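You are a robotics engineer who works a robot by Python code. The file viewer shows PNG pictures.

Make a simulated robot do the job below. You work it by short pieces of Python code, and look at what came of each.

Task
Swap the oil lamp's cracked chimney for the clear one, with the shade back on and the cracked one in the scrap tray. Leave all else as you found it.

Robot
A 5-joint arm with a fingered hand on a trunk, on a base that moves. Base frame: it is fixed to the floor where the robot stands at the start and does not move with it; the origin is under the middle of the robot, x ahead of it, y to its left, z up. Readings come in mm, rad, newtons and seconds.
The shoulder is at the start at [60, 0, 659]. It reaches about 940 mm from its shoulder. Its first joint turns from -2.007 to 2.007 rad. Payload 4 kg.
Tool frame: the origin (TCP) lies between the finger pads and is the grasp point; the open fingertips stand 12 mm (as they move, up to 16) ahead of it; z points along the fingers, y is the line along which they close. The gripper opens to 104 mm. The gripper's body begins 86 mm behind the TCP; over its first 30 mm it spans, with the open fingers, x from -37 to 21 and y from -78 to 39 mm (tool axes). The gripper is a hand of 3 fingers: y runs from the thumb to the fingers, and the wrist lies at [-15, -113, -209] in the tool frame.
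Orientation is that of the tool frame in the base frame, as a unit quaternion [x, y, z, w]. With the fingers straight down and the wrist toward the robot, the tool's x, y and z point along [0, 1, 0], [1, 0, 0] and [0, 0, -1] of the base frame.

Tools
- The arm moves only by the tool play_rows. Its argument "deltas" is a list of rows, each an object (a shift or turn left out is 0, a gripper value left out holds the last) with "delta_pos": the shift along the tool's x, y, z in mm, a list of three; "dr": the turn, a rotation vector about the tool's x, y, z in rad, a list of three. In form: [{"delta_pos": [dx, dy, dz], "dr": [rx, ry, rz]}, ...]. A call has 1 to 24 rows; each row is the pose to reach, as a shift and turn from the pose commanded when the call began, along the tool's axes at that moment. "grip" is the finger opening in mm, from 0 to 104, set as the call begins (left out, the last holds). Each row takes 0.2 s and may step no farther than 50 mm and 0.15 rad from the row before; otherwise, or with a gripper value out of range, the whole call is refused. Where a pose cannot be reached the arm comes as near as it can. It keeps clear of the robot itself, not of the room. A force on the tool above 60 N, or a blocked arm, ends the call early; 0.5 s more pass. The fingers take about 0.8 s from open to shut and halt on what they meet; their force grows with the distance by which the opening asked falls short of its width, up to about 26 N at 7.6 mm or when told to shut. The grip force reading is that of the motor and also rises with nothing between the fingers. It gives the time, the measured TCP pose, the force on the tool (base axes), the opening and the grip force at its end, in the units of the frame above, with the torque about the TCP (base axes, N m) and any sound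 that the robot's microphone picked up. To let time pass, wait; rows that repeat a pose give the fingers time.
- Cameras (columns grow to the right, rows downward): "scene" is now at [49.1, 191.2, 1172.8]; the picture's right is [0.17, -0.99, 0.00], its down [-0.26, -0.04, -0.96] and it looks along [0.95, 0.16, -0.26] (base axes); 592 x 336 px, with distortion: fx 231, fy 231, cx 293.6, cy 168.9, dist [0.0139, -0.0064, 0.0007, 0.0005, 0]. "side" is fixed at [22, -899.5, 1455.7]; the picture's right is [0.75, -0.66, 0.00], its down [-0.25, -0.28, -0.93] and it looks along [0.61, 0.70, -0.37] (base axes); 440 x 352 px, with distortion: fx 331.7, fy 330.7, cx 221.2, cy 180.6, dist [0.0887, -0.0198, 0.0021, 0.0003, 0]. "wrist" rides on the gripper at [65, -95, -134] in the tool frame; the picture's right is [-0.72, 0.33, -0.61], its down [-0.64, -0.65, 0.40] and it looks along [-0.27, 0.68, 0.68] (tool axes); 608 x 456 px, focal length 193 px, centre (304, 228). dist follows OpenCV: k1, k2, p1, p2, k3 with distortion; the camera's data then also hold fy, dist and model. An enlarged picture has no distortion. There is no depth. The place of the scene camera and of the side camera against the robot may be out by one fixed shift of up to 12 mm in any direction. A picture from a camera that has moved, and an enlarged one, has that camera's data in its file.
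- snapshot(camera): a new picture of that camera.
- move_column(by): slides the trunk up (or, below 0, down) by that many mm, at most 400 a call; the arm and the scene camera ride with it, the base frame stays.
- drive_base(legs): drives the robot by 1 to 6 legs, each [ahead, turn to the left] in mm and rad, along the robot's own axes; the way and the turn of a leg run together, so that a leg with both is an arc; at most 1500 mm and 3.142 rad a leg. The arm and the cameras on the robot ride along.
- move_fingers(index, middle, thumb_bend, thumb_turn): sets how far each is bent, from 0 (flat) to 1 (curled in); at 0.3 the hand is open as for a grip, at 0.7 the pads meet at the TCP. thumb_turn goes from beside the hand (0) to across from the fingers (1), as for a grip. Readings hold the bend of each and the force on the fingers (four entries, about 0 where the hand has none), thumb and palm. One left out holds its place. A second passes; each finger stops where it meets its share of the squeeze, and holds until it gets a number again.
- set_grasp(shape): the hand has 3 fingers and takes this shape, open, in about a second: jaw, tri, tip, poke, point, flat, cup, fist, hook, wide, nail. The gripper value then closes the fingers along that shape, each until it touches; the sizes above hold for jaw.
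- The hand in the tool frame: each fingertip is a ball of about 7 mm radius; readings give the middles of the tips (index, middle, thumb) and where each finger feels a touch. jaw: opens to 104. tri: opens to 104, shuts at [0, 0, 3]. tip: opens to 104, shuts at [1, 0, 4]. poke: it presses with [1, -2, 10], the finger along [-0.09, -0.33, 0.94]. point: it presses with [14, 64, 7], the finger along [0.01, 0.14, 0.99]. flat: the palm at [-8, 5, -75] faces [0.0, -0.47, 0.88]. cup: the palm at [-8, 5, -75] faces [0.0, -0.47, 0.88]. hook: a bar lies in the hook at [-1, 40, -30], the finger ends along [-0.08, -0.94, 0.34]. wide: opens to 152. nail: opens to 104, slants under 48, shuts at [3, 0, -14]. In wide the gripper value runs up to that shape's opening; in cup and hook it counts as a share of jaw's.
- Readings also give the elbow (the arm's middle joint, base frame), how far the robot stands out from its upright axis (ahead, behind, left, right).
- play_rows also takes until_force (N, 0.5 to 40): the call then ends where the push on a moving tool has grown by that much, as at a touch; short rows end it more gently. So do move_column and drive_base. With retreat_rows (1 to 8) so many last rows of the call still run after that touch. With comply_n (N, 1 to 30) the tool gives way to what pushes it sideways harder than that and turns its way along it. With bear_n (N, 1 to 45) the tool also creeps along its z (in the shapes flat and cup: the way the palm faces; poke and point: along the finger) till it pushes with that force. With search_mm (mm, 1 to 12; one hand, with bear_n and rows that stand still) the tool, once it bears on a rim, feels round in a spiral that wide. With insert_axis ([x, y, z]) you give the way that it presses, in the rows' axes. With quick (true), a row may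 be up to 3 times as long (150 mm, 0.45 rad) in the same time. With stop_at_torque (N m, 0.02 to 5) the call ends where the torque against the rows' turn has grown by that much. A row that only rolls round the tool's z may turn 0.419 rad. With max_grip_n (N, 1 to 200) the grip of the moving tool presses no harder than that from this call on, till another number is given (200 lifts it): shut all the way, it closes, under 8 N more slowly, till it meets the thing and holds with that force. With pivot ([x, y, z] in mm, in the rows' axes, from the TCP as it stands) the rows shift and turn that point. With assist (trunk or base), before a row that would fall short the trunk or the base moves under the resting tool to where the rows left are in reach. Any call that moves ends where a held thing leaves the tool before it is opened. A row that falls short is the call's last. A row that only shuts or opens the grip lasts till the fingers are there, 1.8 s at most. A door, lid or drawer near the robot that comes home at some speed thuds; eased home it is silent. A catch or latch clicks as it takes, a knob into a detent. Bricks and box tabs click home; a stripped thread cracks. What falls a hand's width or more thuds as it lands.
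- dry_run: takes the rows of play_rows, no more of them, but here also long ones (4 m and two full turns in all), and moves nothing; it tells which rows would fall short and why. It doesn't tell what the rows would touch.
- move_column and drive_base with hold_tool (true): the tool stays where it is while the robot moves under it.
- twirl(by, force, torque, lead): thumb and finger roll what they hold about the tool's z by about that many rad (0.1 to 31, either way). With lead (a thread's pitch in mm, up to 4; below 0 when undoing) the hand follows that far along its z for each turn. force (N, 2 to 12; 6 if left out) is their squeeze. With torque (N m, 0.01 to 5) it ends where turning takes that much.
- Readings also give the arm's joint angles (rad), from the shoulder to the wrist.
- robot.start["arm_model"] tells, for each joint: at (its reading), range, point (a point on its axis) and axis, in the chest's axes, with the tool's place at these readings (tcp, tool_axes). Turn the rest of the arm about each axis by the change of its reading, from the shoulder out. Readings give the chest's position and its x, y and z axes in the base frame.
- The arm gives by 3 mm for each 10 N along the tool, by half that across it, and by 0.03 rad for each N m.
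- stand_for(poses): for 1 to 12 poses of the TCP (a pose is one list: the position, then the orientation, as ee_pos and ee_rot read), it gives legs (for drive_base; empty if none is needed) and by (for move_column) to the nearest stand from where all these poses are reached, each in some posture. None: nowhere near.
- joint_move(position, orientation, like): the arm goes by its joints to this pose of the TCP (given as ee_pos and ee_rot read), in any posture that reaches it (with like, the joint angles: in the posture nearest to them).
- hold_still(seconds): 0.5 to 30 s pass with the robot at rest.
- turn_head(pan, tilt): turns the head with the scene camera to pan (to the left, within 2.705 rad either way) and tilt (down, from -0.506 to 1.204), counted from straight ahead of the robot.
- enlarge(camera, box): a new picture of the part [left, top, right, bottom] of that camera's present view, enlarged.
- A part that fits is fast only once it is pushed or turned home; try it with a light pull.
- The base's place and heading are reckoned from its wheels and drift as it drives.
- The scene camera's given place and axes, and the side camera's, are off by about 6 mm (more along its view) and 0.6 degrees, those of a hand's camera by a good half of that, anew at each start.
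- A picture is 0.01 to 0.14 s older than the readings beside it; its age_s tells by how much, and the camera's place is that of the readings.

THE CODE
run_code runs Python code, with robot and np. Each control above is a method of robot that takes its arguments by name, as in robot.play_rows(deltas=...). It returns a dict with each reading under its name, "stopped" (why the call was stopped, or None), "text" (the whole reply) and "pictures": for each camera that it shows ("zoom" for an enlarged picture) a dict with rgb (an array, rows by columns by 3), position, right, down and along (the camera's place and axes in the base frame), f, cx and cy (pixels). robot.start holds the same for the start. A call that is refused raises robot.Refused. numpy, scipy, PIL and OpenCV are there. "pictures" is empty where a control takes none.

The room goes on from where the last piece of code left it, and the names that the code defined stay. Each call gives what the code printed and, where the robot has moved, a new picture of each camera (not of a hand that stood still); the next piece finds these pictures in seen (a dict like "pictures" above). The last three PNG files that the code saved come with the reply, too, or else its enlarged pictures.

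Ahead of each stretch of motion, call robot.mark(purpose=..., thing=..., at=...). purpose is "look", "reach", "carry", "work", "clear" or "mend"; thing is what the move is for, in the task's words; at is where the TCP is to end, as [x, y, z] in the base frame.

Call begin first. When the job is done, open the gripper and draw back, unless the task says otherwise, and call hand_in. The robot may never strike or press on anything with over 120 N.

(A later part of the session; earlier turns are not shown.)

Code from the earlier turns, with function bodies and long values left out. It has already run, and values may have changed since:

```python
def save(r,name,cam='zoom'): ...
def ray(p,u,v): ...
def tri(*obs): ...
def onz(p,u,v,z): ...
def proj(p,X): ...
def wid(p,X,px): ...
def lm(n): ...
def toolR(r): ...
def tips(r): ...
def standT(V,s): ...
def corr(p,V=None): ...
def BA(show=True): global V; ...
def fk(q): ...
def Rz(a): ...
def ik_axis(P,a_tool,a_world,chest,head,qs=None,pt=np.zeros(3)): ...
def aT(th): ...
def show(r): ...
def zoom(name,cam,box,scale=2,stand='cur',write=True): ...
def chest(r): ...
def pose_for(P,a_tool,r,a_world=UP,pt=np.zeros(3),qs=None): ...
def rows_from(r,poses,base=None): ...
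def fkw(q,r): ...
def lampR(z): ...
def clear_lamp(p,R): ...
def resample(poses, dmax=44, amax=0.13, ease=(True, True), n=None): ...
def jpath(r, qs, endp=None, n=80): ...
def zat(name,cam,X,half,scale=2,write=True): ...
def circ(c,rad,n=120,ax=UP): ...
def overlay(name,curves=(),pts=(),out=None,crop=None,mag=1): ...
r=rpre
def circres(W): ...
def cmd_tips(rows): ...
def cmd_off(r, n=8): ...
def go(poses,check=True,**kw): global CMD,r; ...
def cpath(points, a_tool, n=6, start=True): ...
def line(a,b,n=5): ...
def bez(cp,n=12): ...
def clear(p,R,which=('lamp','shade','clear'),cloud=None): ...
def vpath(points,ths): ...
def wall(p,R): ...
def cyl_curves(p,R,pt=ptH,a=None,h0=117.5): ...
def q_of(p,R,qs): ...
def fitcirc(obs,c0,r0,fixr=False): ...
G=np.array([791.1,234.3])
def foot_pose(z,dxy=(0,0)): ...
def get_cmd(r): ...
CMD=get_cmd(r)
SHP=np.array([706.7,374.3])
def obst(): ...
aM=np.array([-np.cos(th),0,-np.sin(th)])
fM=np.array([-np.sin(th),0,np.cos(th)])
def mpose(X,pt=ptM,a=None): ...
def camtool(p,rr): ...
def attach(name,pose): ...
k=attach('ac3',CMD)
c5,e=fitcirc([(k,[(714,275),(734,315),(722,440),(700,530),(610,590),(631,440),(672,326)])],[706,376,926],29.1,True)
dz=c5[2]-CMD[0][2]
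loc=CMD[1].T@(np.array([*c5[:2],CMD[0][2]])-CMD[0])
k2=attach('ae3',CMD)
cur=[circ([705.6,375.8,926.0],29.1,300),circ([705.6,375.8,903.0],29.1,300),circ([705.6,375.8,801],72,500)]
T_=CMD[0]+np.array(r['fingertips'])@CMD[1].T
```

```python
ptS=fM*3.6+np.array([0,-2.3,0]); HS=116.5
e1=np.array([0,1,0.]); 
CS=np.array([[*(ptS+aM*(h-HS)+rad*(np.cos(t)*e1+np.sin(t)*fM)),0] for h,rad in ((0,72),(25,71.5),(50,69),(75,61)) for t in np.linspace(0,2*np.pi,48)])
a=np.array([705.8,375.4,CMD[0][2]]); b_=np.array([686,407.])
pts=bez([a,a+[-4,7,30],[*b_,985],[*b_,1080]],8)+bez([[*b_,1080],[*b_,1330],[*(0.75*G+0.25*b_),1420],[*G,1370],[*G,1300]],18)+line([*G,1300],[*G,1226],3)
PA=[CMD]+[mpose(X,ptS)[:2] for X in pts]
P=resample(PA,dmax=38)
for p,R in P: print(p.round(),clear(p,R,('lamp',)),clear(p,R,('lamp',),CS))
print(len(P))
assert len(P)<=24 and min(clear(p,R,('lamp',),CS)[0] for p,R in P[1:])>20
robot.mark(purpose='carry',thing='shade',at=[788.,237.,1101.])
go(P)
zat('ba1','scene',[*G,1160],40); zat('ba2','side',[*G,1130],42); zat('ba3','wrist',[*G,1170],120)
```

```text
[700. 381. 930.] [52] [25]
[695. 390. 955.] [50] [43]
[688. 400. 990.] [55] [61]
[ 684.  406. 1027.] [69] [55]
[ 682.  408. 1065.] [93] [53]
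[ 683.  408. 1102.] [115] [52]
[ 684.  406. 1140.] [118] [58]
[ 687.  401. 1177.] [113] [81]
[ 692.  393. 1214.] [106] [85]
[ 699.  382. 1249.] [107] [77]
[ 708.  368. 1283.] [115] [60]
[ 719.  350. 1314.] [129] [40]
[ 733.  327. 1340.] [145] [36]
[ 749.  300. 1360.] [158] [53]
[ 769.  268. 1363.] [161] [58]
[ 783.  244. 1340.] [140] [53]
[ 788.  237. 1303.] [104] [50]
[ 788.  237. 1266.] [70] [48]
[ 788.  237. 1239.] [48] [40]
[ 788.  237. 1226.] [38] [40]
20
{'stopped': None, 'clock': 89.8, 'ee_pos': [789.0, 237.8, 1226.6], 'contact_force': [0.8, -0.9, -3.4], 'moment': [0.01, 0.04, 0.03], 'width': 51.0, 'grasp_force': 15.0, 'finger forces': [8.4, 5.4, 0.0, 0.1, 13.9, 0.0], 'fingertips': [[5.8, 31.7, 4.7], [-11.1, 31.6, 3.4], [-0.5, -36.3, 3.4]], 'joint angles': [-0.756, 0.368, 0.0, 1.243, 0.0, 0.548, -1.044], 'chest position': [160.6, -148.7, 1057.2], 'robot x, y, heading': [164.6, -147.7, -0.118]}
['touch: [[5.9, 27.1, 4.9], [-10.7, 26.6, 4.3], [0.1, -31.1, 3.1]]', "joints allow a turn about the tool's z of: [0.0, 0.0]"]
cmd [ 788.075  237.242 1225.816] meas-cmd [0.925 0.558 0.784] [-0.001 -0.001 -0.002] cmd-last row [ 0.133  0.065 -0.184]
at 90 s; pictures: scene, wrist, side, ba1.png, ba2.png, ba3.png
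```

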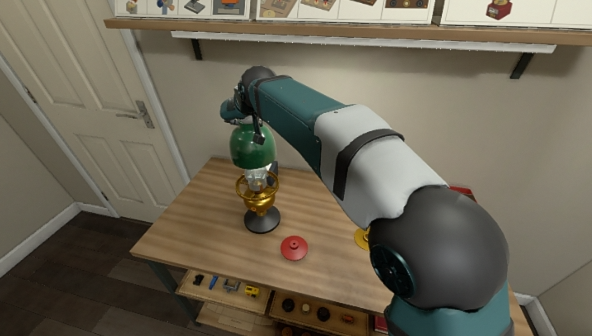

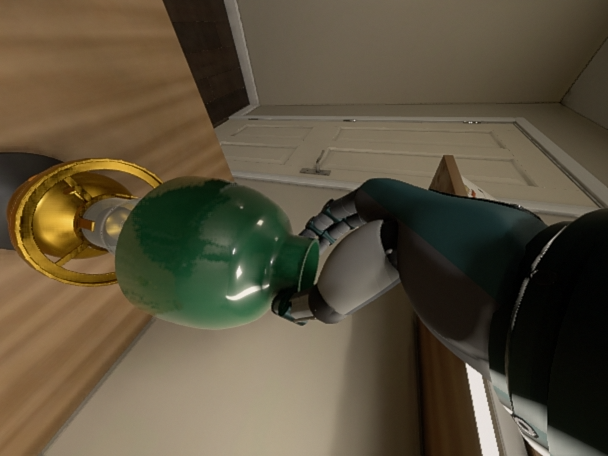

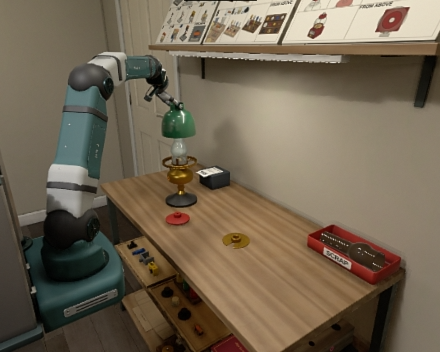

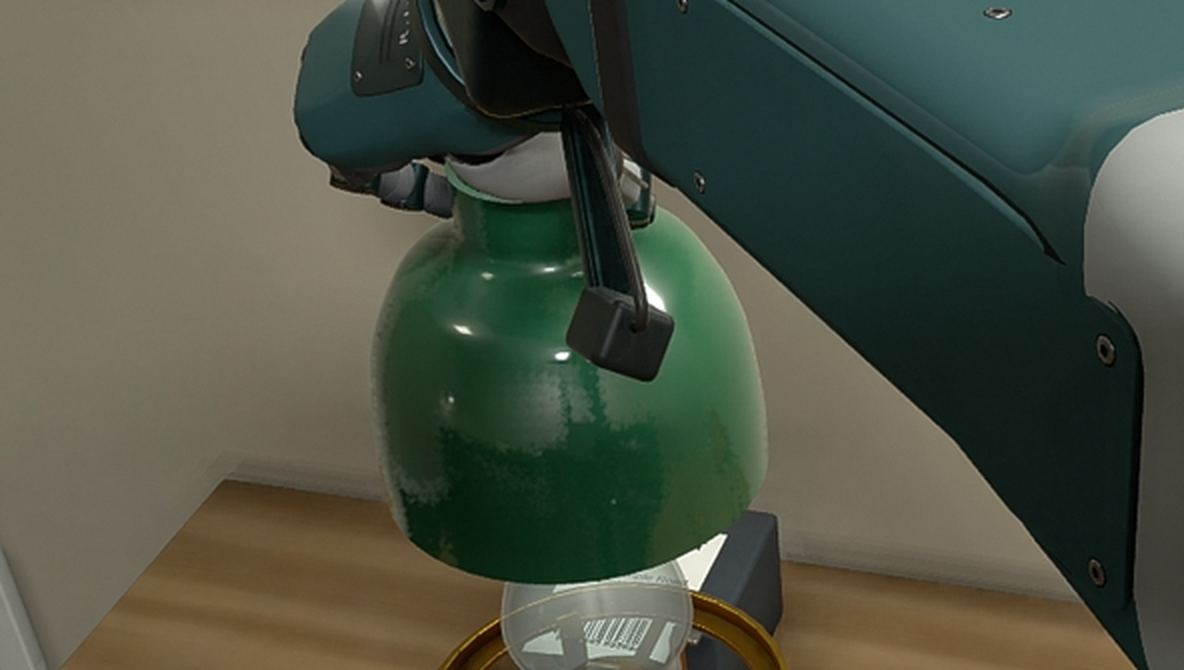

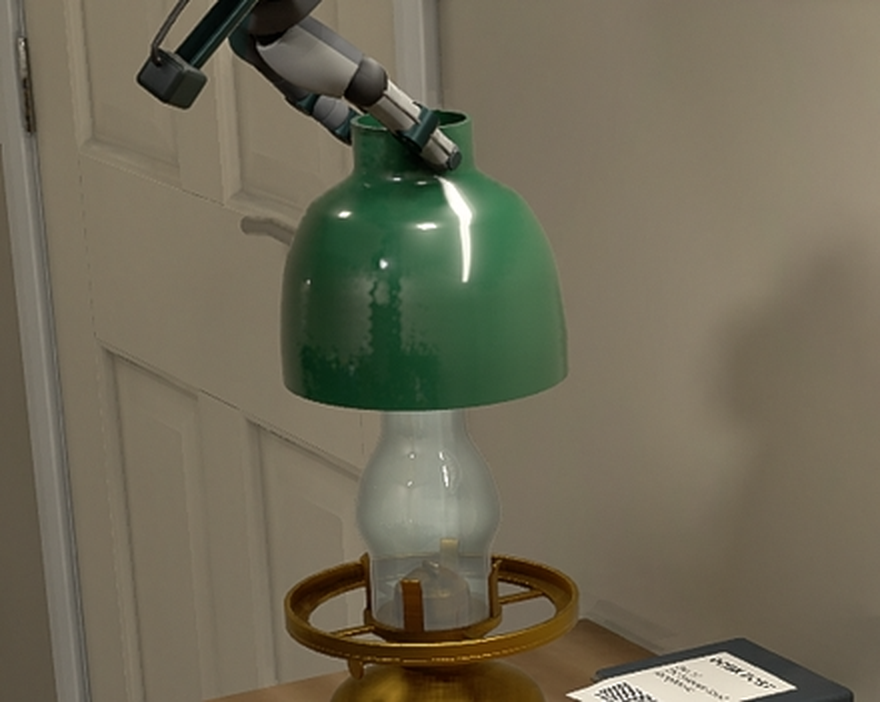

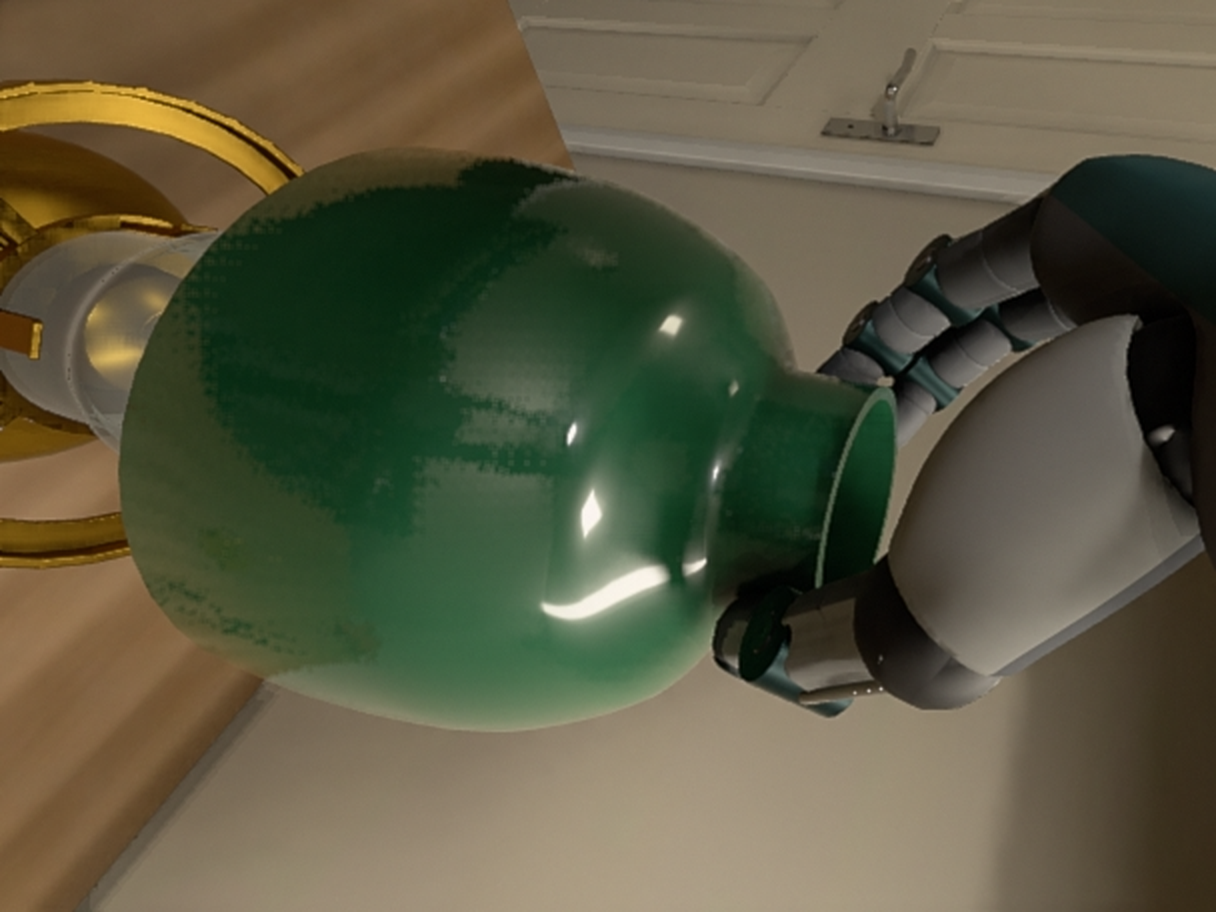

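```python
zat('bb1','scene',[*G,1165],30,write=False); zat('bb2','side',[*G,1165],22,write=False); kk=attach('ba3',CMD)
cur=[circ([*G,1235],29.1,300),circ([*G,1212],29.1,300),circ([*G,1110],72,600)]
overlay('bb1',cur); overlay('bb2',cur); overlay(kk,cur+[circ([*G,991],76.7,600)],out='bb3')
```

```text
at 90 s; pictures: bb1_o.png, bb2_o.png, bb3.png
```

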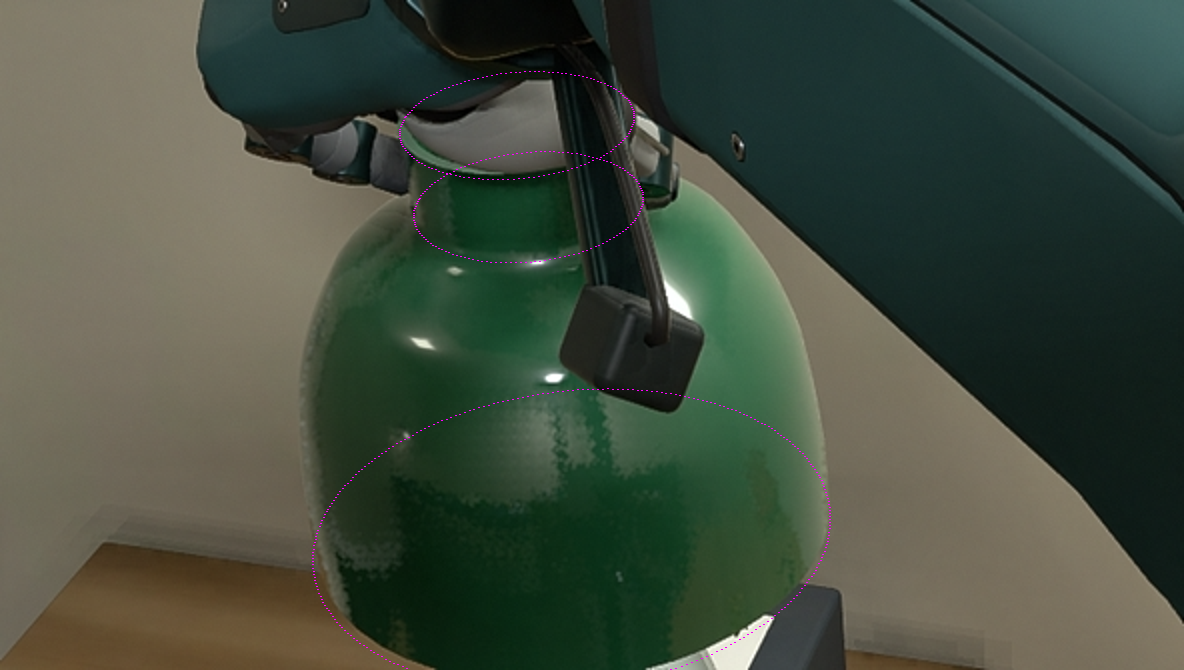

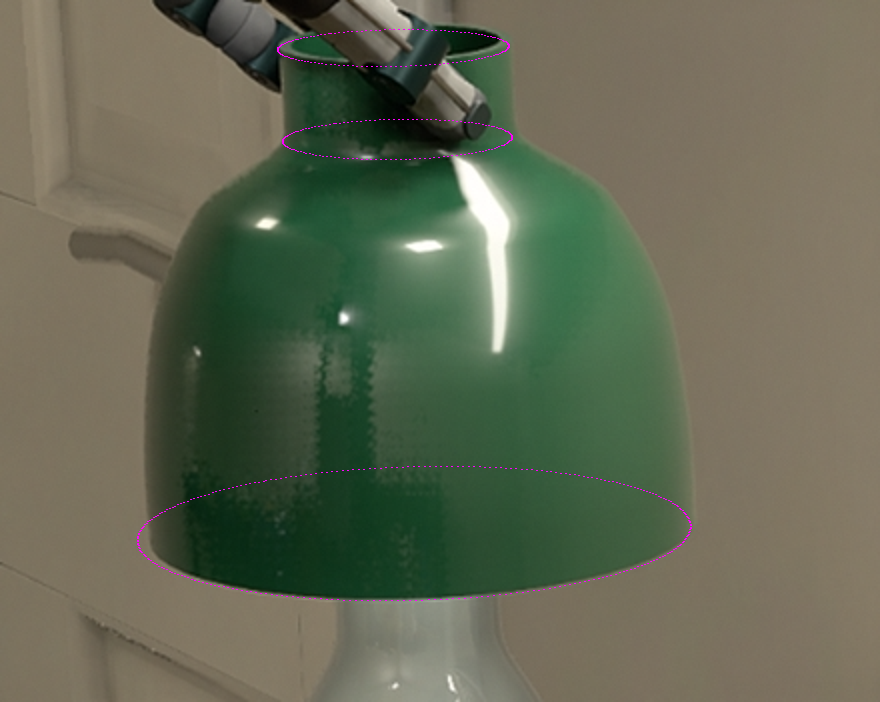

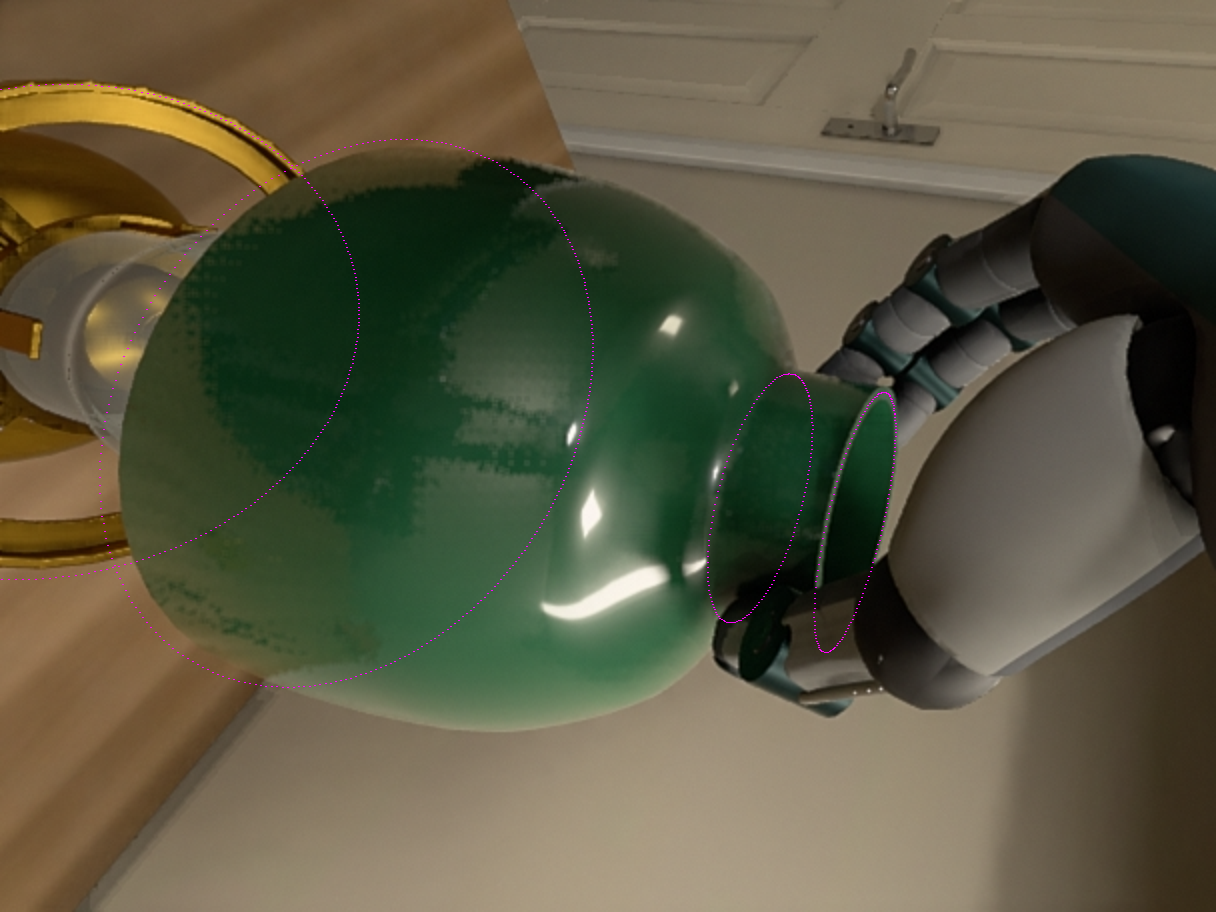

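```python
neck=np.array([G[0]+0.8,G[1]+0.3,1235.5]); ft=np.array([G[0]+2.4,G[1]+0.7,1110.5])
ax=(neck-ft)/np.linalg.norm(neck-ft); aS=CMD[1].T@ax; ptSF=CMD[1].T@(ft-CMD[0])
def spose(z,dxy=(0,0)): return mpose([G[0]+dxy[0],G[1]+dxy[1],z],ptSF,aS)[:2]
PA=[CMD]+[spose(z) for z in (1100,1080,1060,1040,1020,996)]
P=resample(PA,dmax=5.4); print(len(P),[clear(p,R,('lamp',)) for p,R in P[-3:]])
go(P,until_force=3.5)
zat('ca1','scene',[*G,1000],22,write=False); zat('ca2','side',[*G,1000],18,write=False); zat('ca3','wrist',[*G,1080],150,write=False)
cur=[circ([*G,996],71.2,600),circ([*G,991],76.7,600)]
overlay('ca1',cur); overlay('ca2',cur); overlay(attach('ca3',CMD),cur,out='ca3')
```

```text
24 [[20], [20], [20]]
{'stopped': None, 'clock': 95.3, 'ee_pos': [785.8, 237.9, 1111.6], 'contact_force': [0.0, -0.1, -3.4], 'moment': [-0.05, 0.03, -0.01], 'width': 50.1, 'grasp_force': 14.5, 'finger forces': [8.4, 5.4, 0.0, 0.0, 13.9, 0.0], 'fingertips': [[5.8, 31.7, 4.7], [-11.1, 31.6, 3.4], [-0.5, -36.3, 3.4]], 'joint angles': [-0.756, 0.398, 0.0, 1.52, 0.0, 0.251, -1.038], 'chest position': [160.6, -148.6, 1057.2], 'robot x, y, heading': [164.6, -147.7, -0.118]}
['touch: [[6.5, 27.7, 5.0], [-10.1, 27.1, 4.6], [-0.2, -31.1, 2.7]]', "joints allow a turn about the tool's z of: [0.0, 0.0]"]
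cmd [ 787.157  236.95  1111.567] meas-cmd [-1.357  0.95   0.033] [-0.001 -0.001  0.001] cmd-last row [-0.002  0.027  0.195]
at 95 s; pictures: scene, wrist, side, ca1_o.png, ca2_o.png, ca3.png
```

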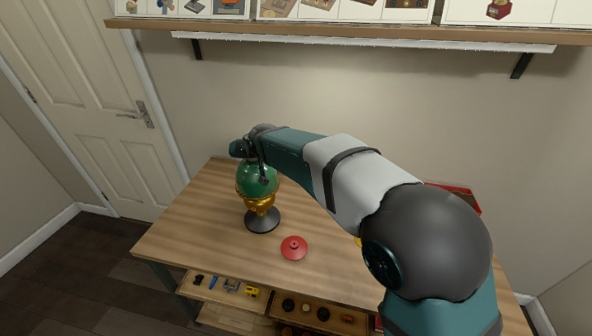

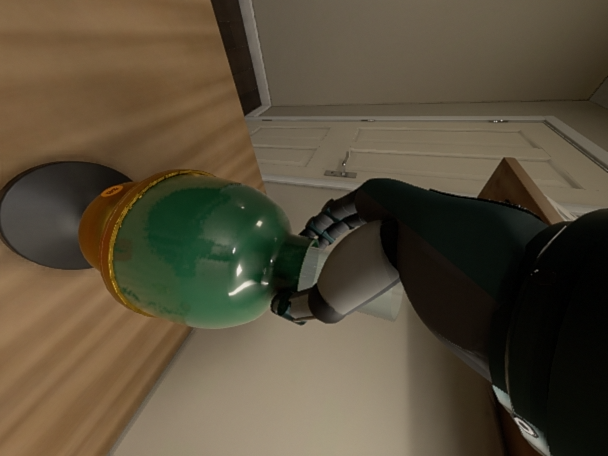

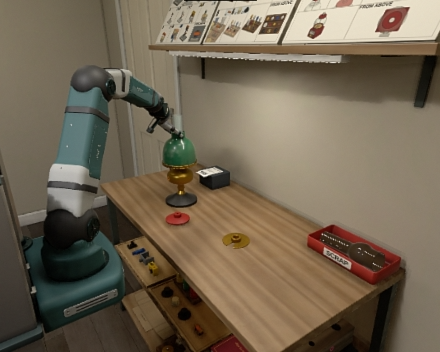

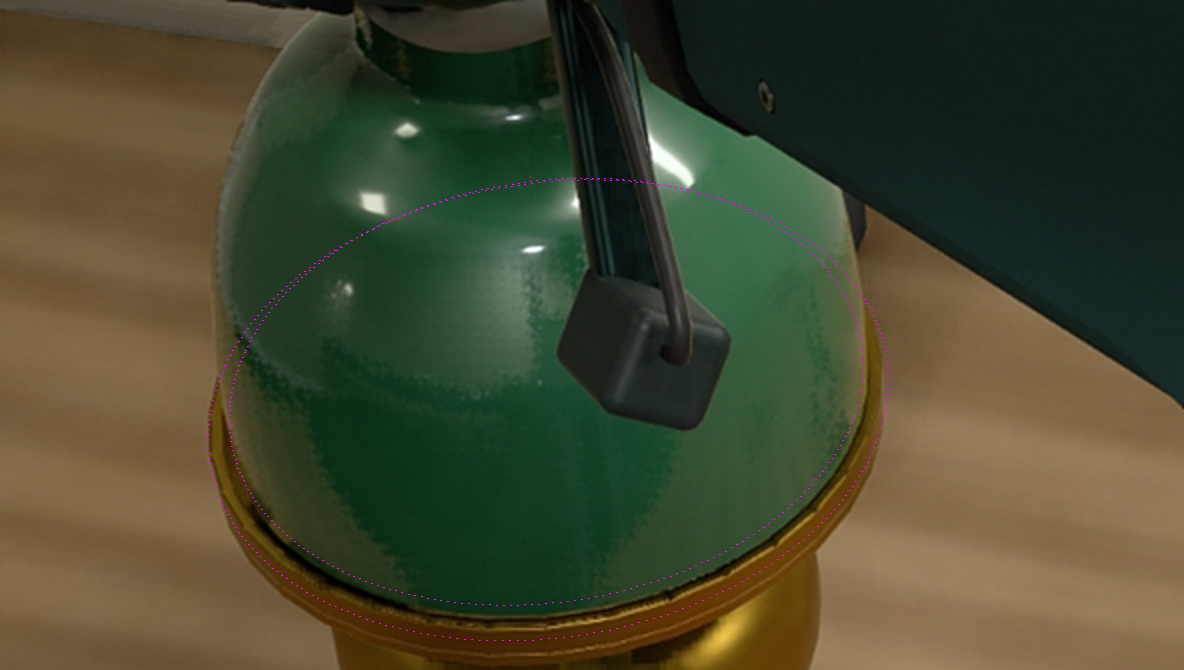

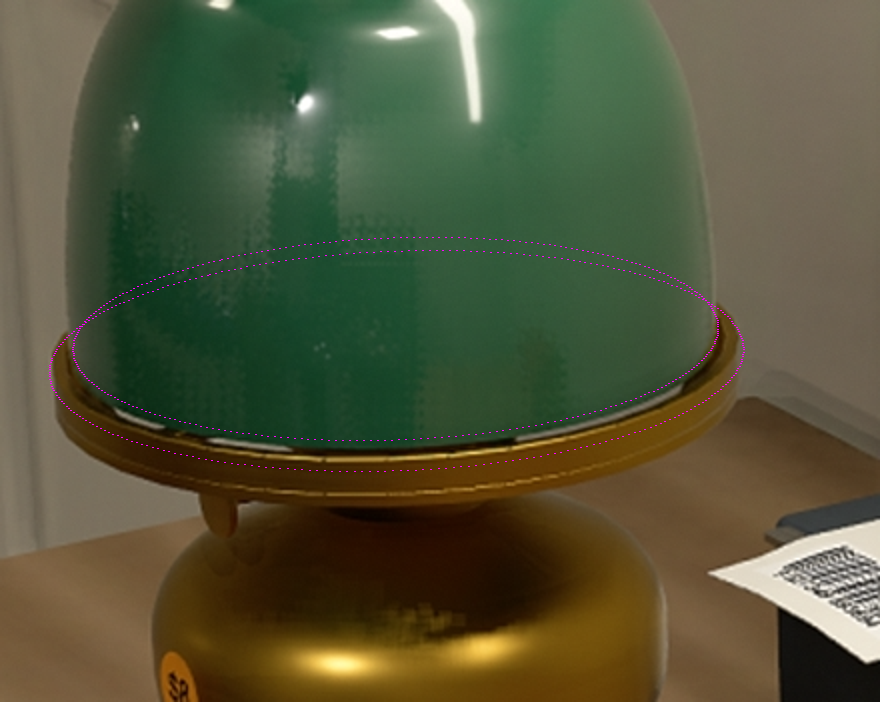

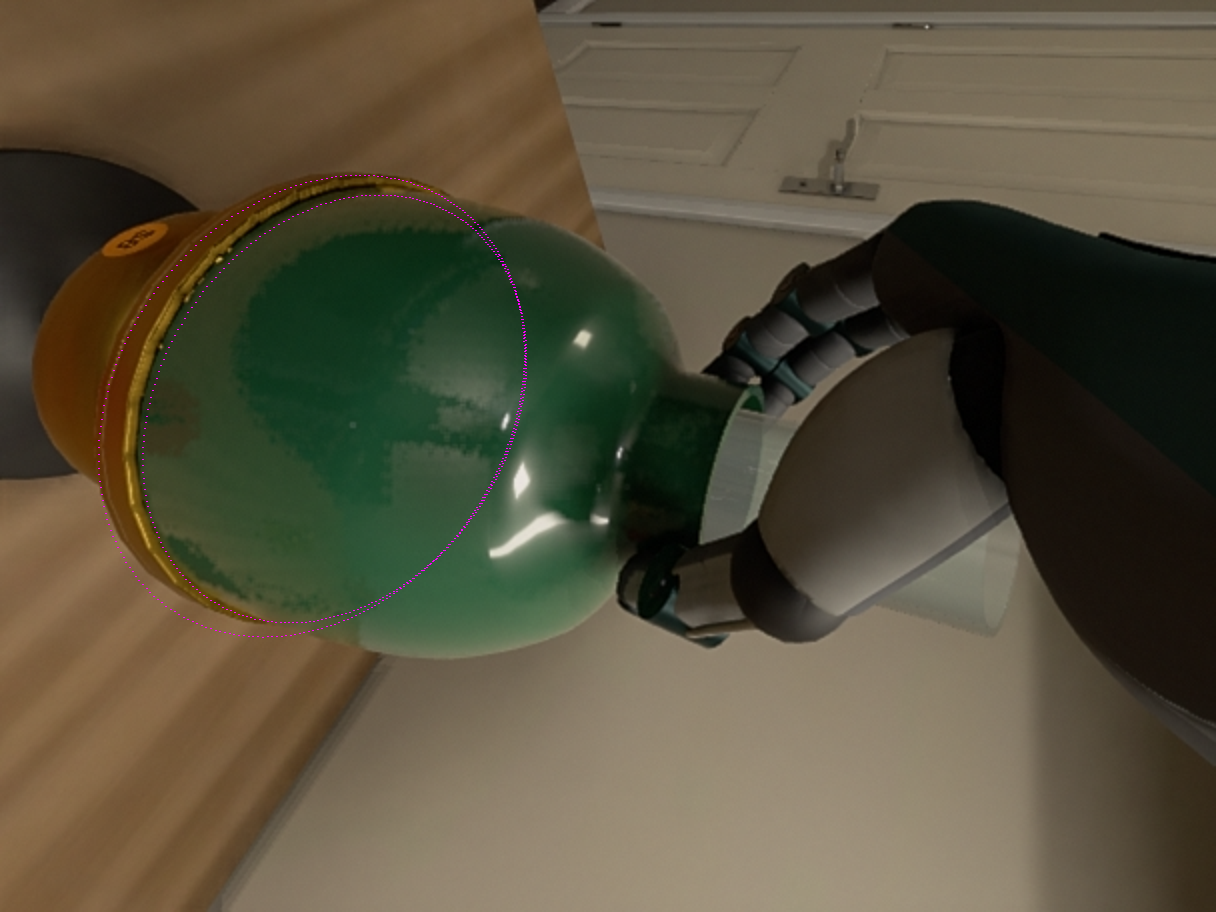

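```python
dxy=(1.0,-0.3)
P=resample([CMD,spose(995,dxy),spose(980,dxy)],dmax=2.0,ease=(False,False))
go(P,until_force=4)
zoom('fa','side',[150,108,210,172]); zoom('fb','scene',[215,120,305,240]); zat('fc','wrist',[*G,1080],150)
```

```text
{'stopped': "stopped in row 5: the force on the tool changed by as much as was asked; the commanded pose now lies on the row's line, as far along as the tool got", 'clock': 96.7, 'ee_pos': [789.1, 237.5, 1108.8], 'contact_force': [-0.9, -0.1, -1.0], 'moment': [-0.03, 0.03, -0.03], 'width': 50.3, 'grasp_force': 15.1, 'finger forces': [9.0, 5.7, 0.0, 0.1, 14.5, 0.1], 'fingertips': [[5.8, 31.7, 4.7], [-11.1, 31.6, 3.4], [1.9, -36.1, 3.1]], 'joint angles': [-0.756, 0.408, 0.0, 1.515, 0.0, 0.248, -1.04], 'chest position': [160.3, -148.6, 1057.2], 'robot x, y, heading': [164.6, -147.7, -0.118]}
['touch: [[4.9, 28.2, 5.1], [-10.9, 26.5, 4.0], [1.0, -31.4, 2.5]]', "joints allow a turn about the tool's z of: [0.0, 0.0]", "stopped in row 5: the force on the tool changed by as much as was asked; the commanded pose now lies on the row's line, as far along as the tool got"]
cmd [ 788.407  236.617 1107.901] meas-cmd [0.693 0.883 0.899] [-0.001 -0.001  0.003] cmd-last row [ 0.244 -0.011 12.529]
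at 97 s; pictures: scene, wrist, side, fa.png, fb.png, fc.png
```

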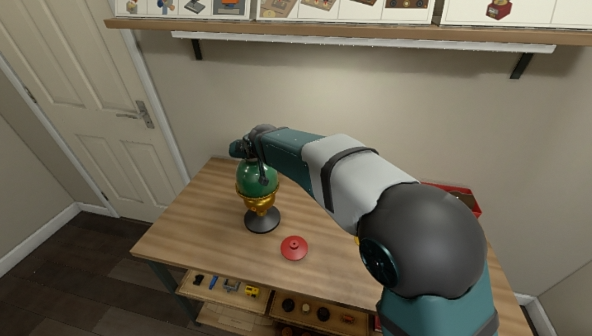

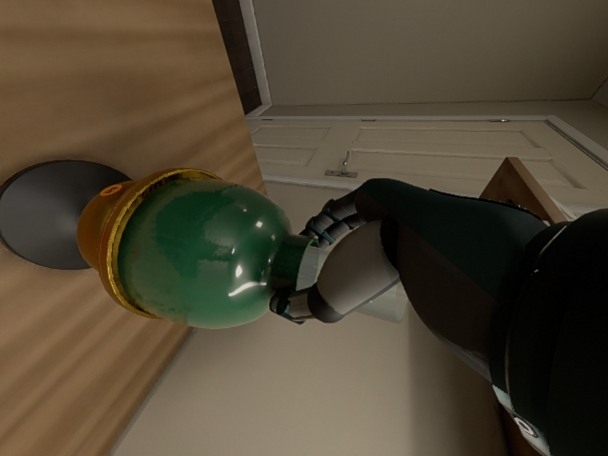

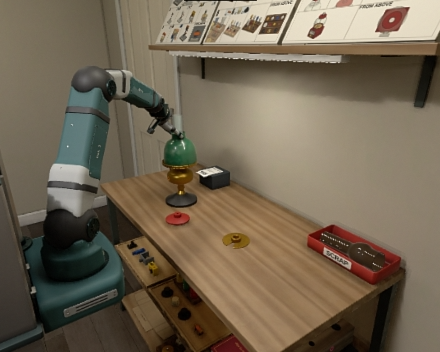

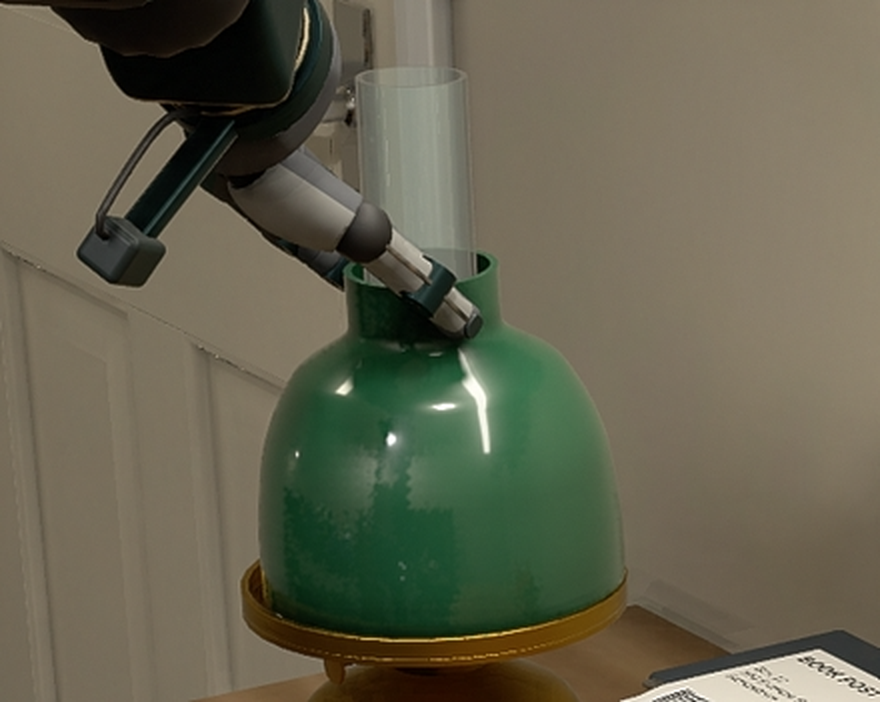

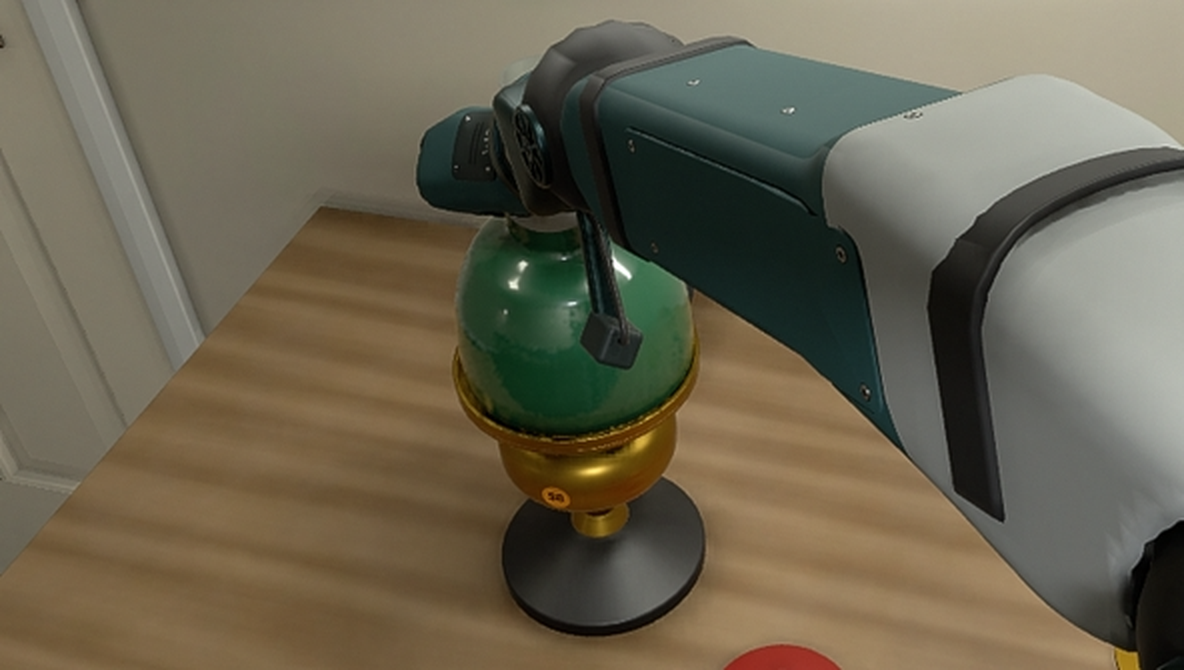

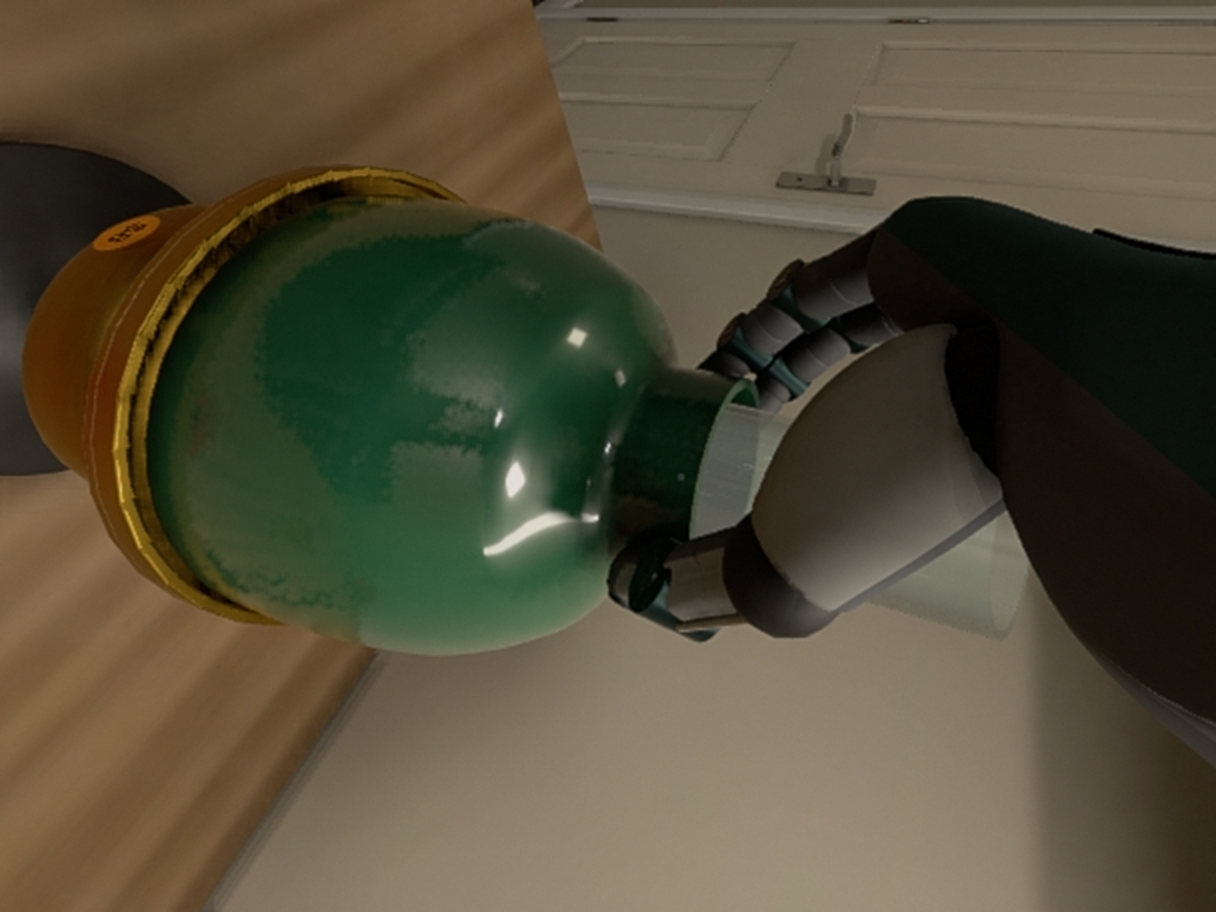

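```python
robot.mark(purpose='mend',thing='shade',at=[787.,237.,1101.])
a,Ra=CMD
go([(a+[-0.5,0,2.5],Ra),(a+[-1,0,5],Ra)])
zat('da1','scene',[*G,1030],26); zat('da2','side',[*G,1045],22); zat('da3','wrist',[*G,1040],100)
```

```text
{'stopped': None, 'clock': 97.5, 'ee_pos': [787.6, 236.9, 1114.8], 'contact_force': [0.3, 0.4, -3.2], 'moment': [0.02, -0.01, -0.03], 'width': 50.3, 'grasp_force': 14.9, 'finger forces': [8.8, 5.8, 0.0, 0.1, 14.6, 0.0], 'fingertips': [[5.8, 31.7, 4.7], [-11.1, 31.6, 3.4], [0.8, -35.1, 2.7]], 'joint angles': [-0.756, 0.4, 0.0, 1.513, 0.0, 0.258, -1.038], 'chest position': [160.6, -148.6, 1057.2], 'robot x, y, heading': [164.6, -147.8, -0.118]}
['touch: [[5.3, 27.1, 5.1], [-11.7, 27.2, 4.1], [1.2, -31.0, 2.7]]', "joints allow a turn about the tool's z of: [0.0, 0.0]"]
cmd [ 787.407  236.575 1112.859] meas-cmd [0.193 0.325 1.941] [-0.001 -0.001  0.003] cmd-last row [ 0.    -0.042 -0.042]
at 98 s; pictures: scene, wrist, side, da1.png, da2.png, da3.png
```

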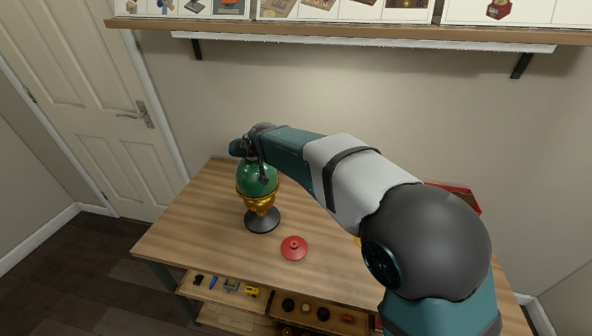

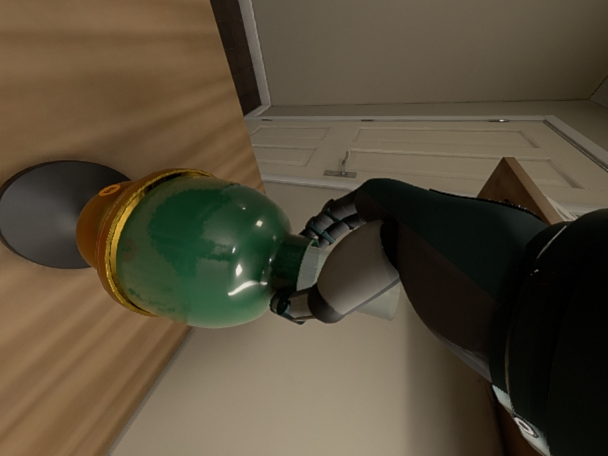

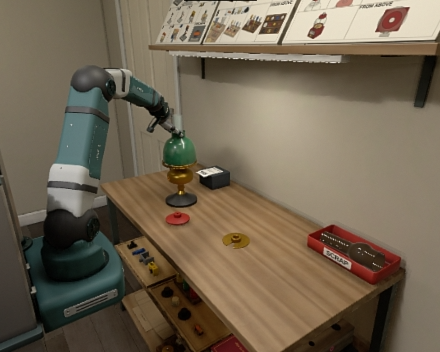

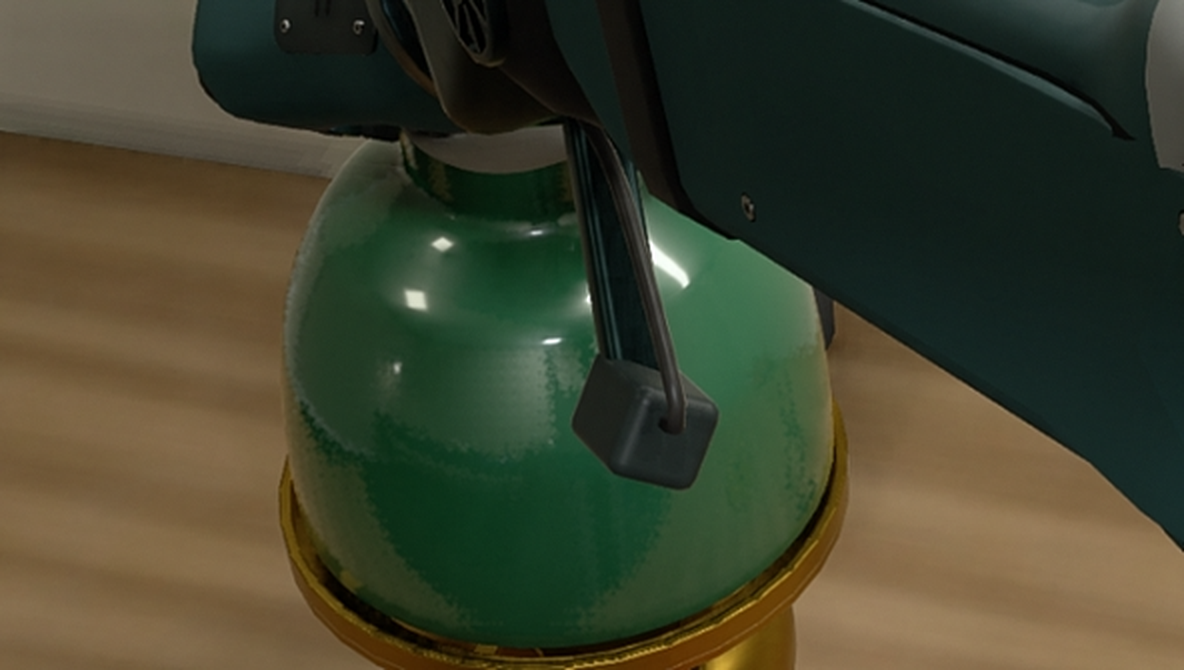

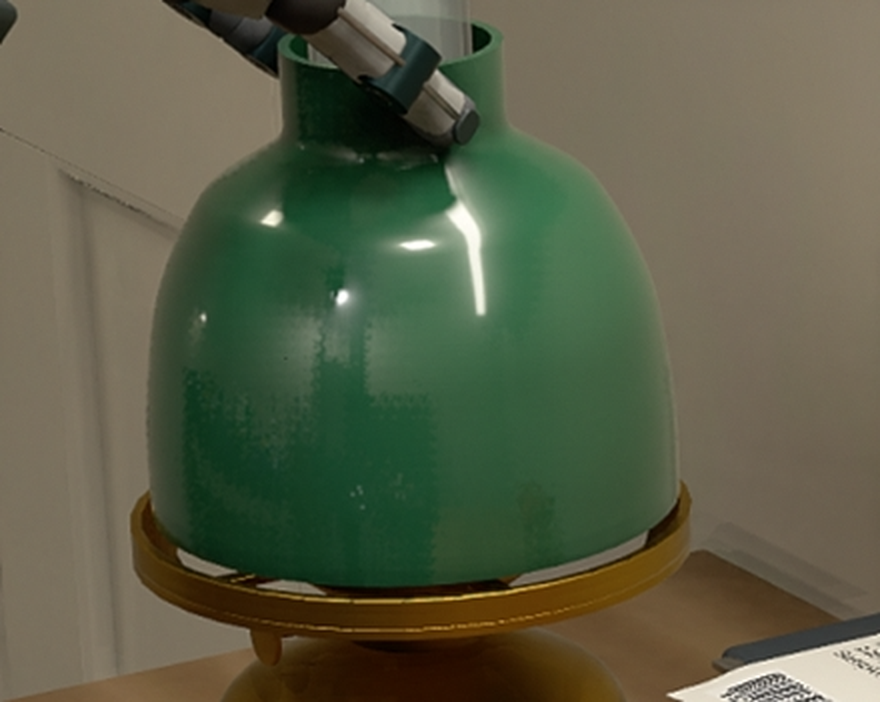

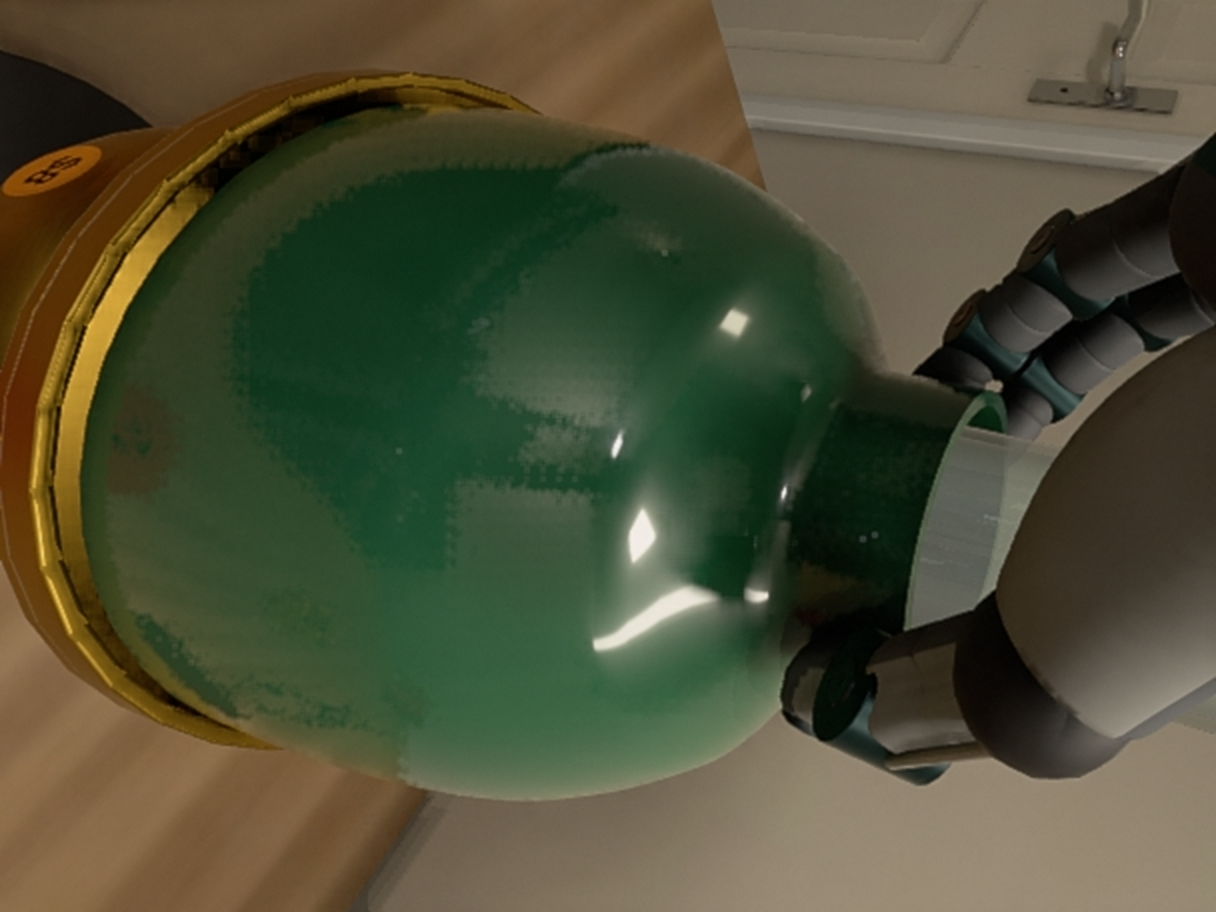

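```python
zoom('ea','side',[157,146,201,176],scale=3); zoom('eb','scene',[230,170,286,203]); zoom('ec','side',[160,112,200,144],scale=3)
```

```text
at 98 s; pictures: ea.png, eb.png, ec.png
```

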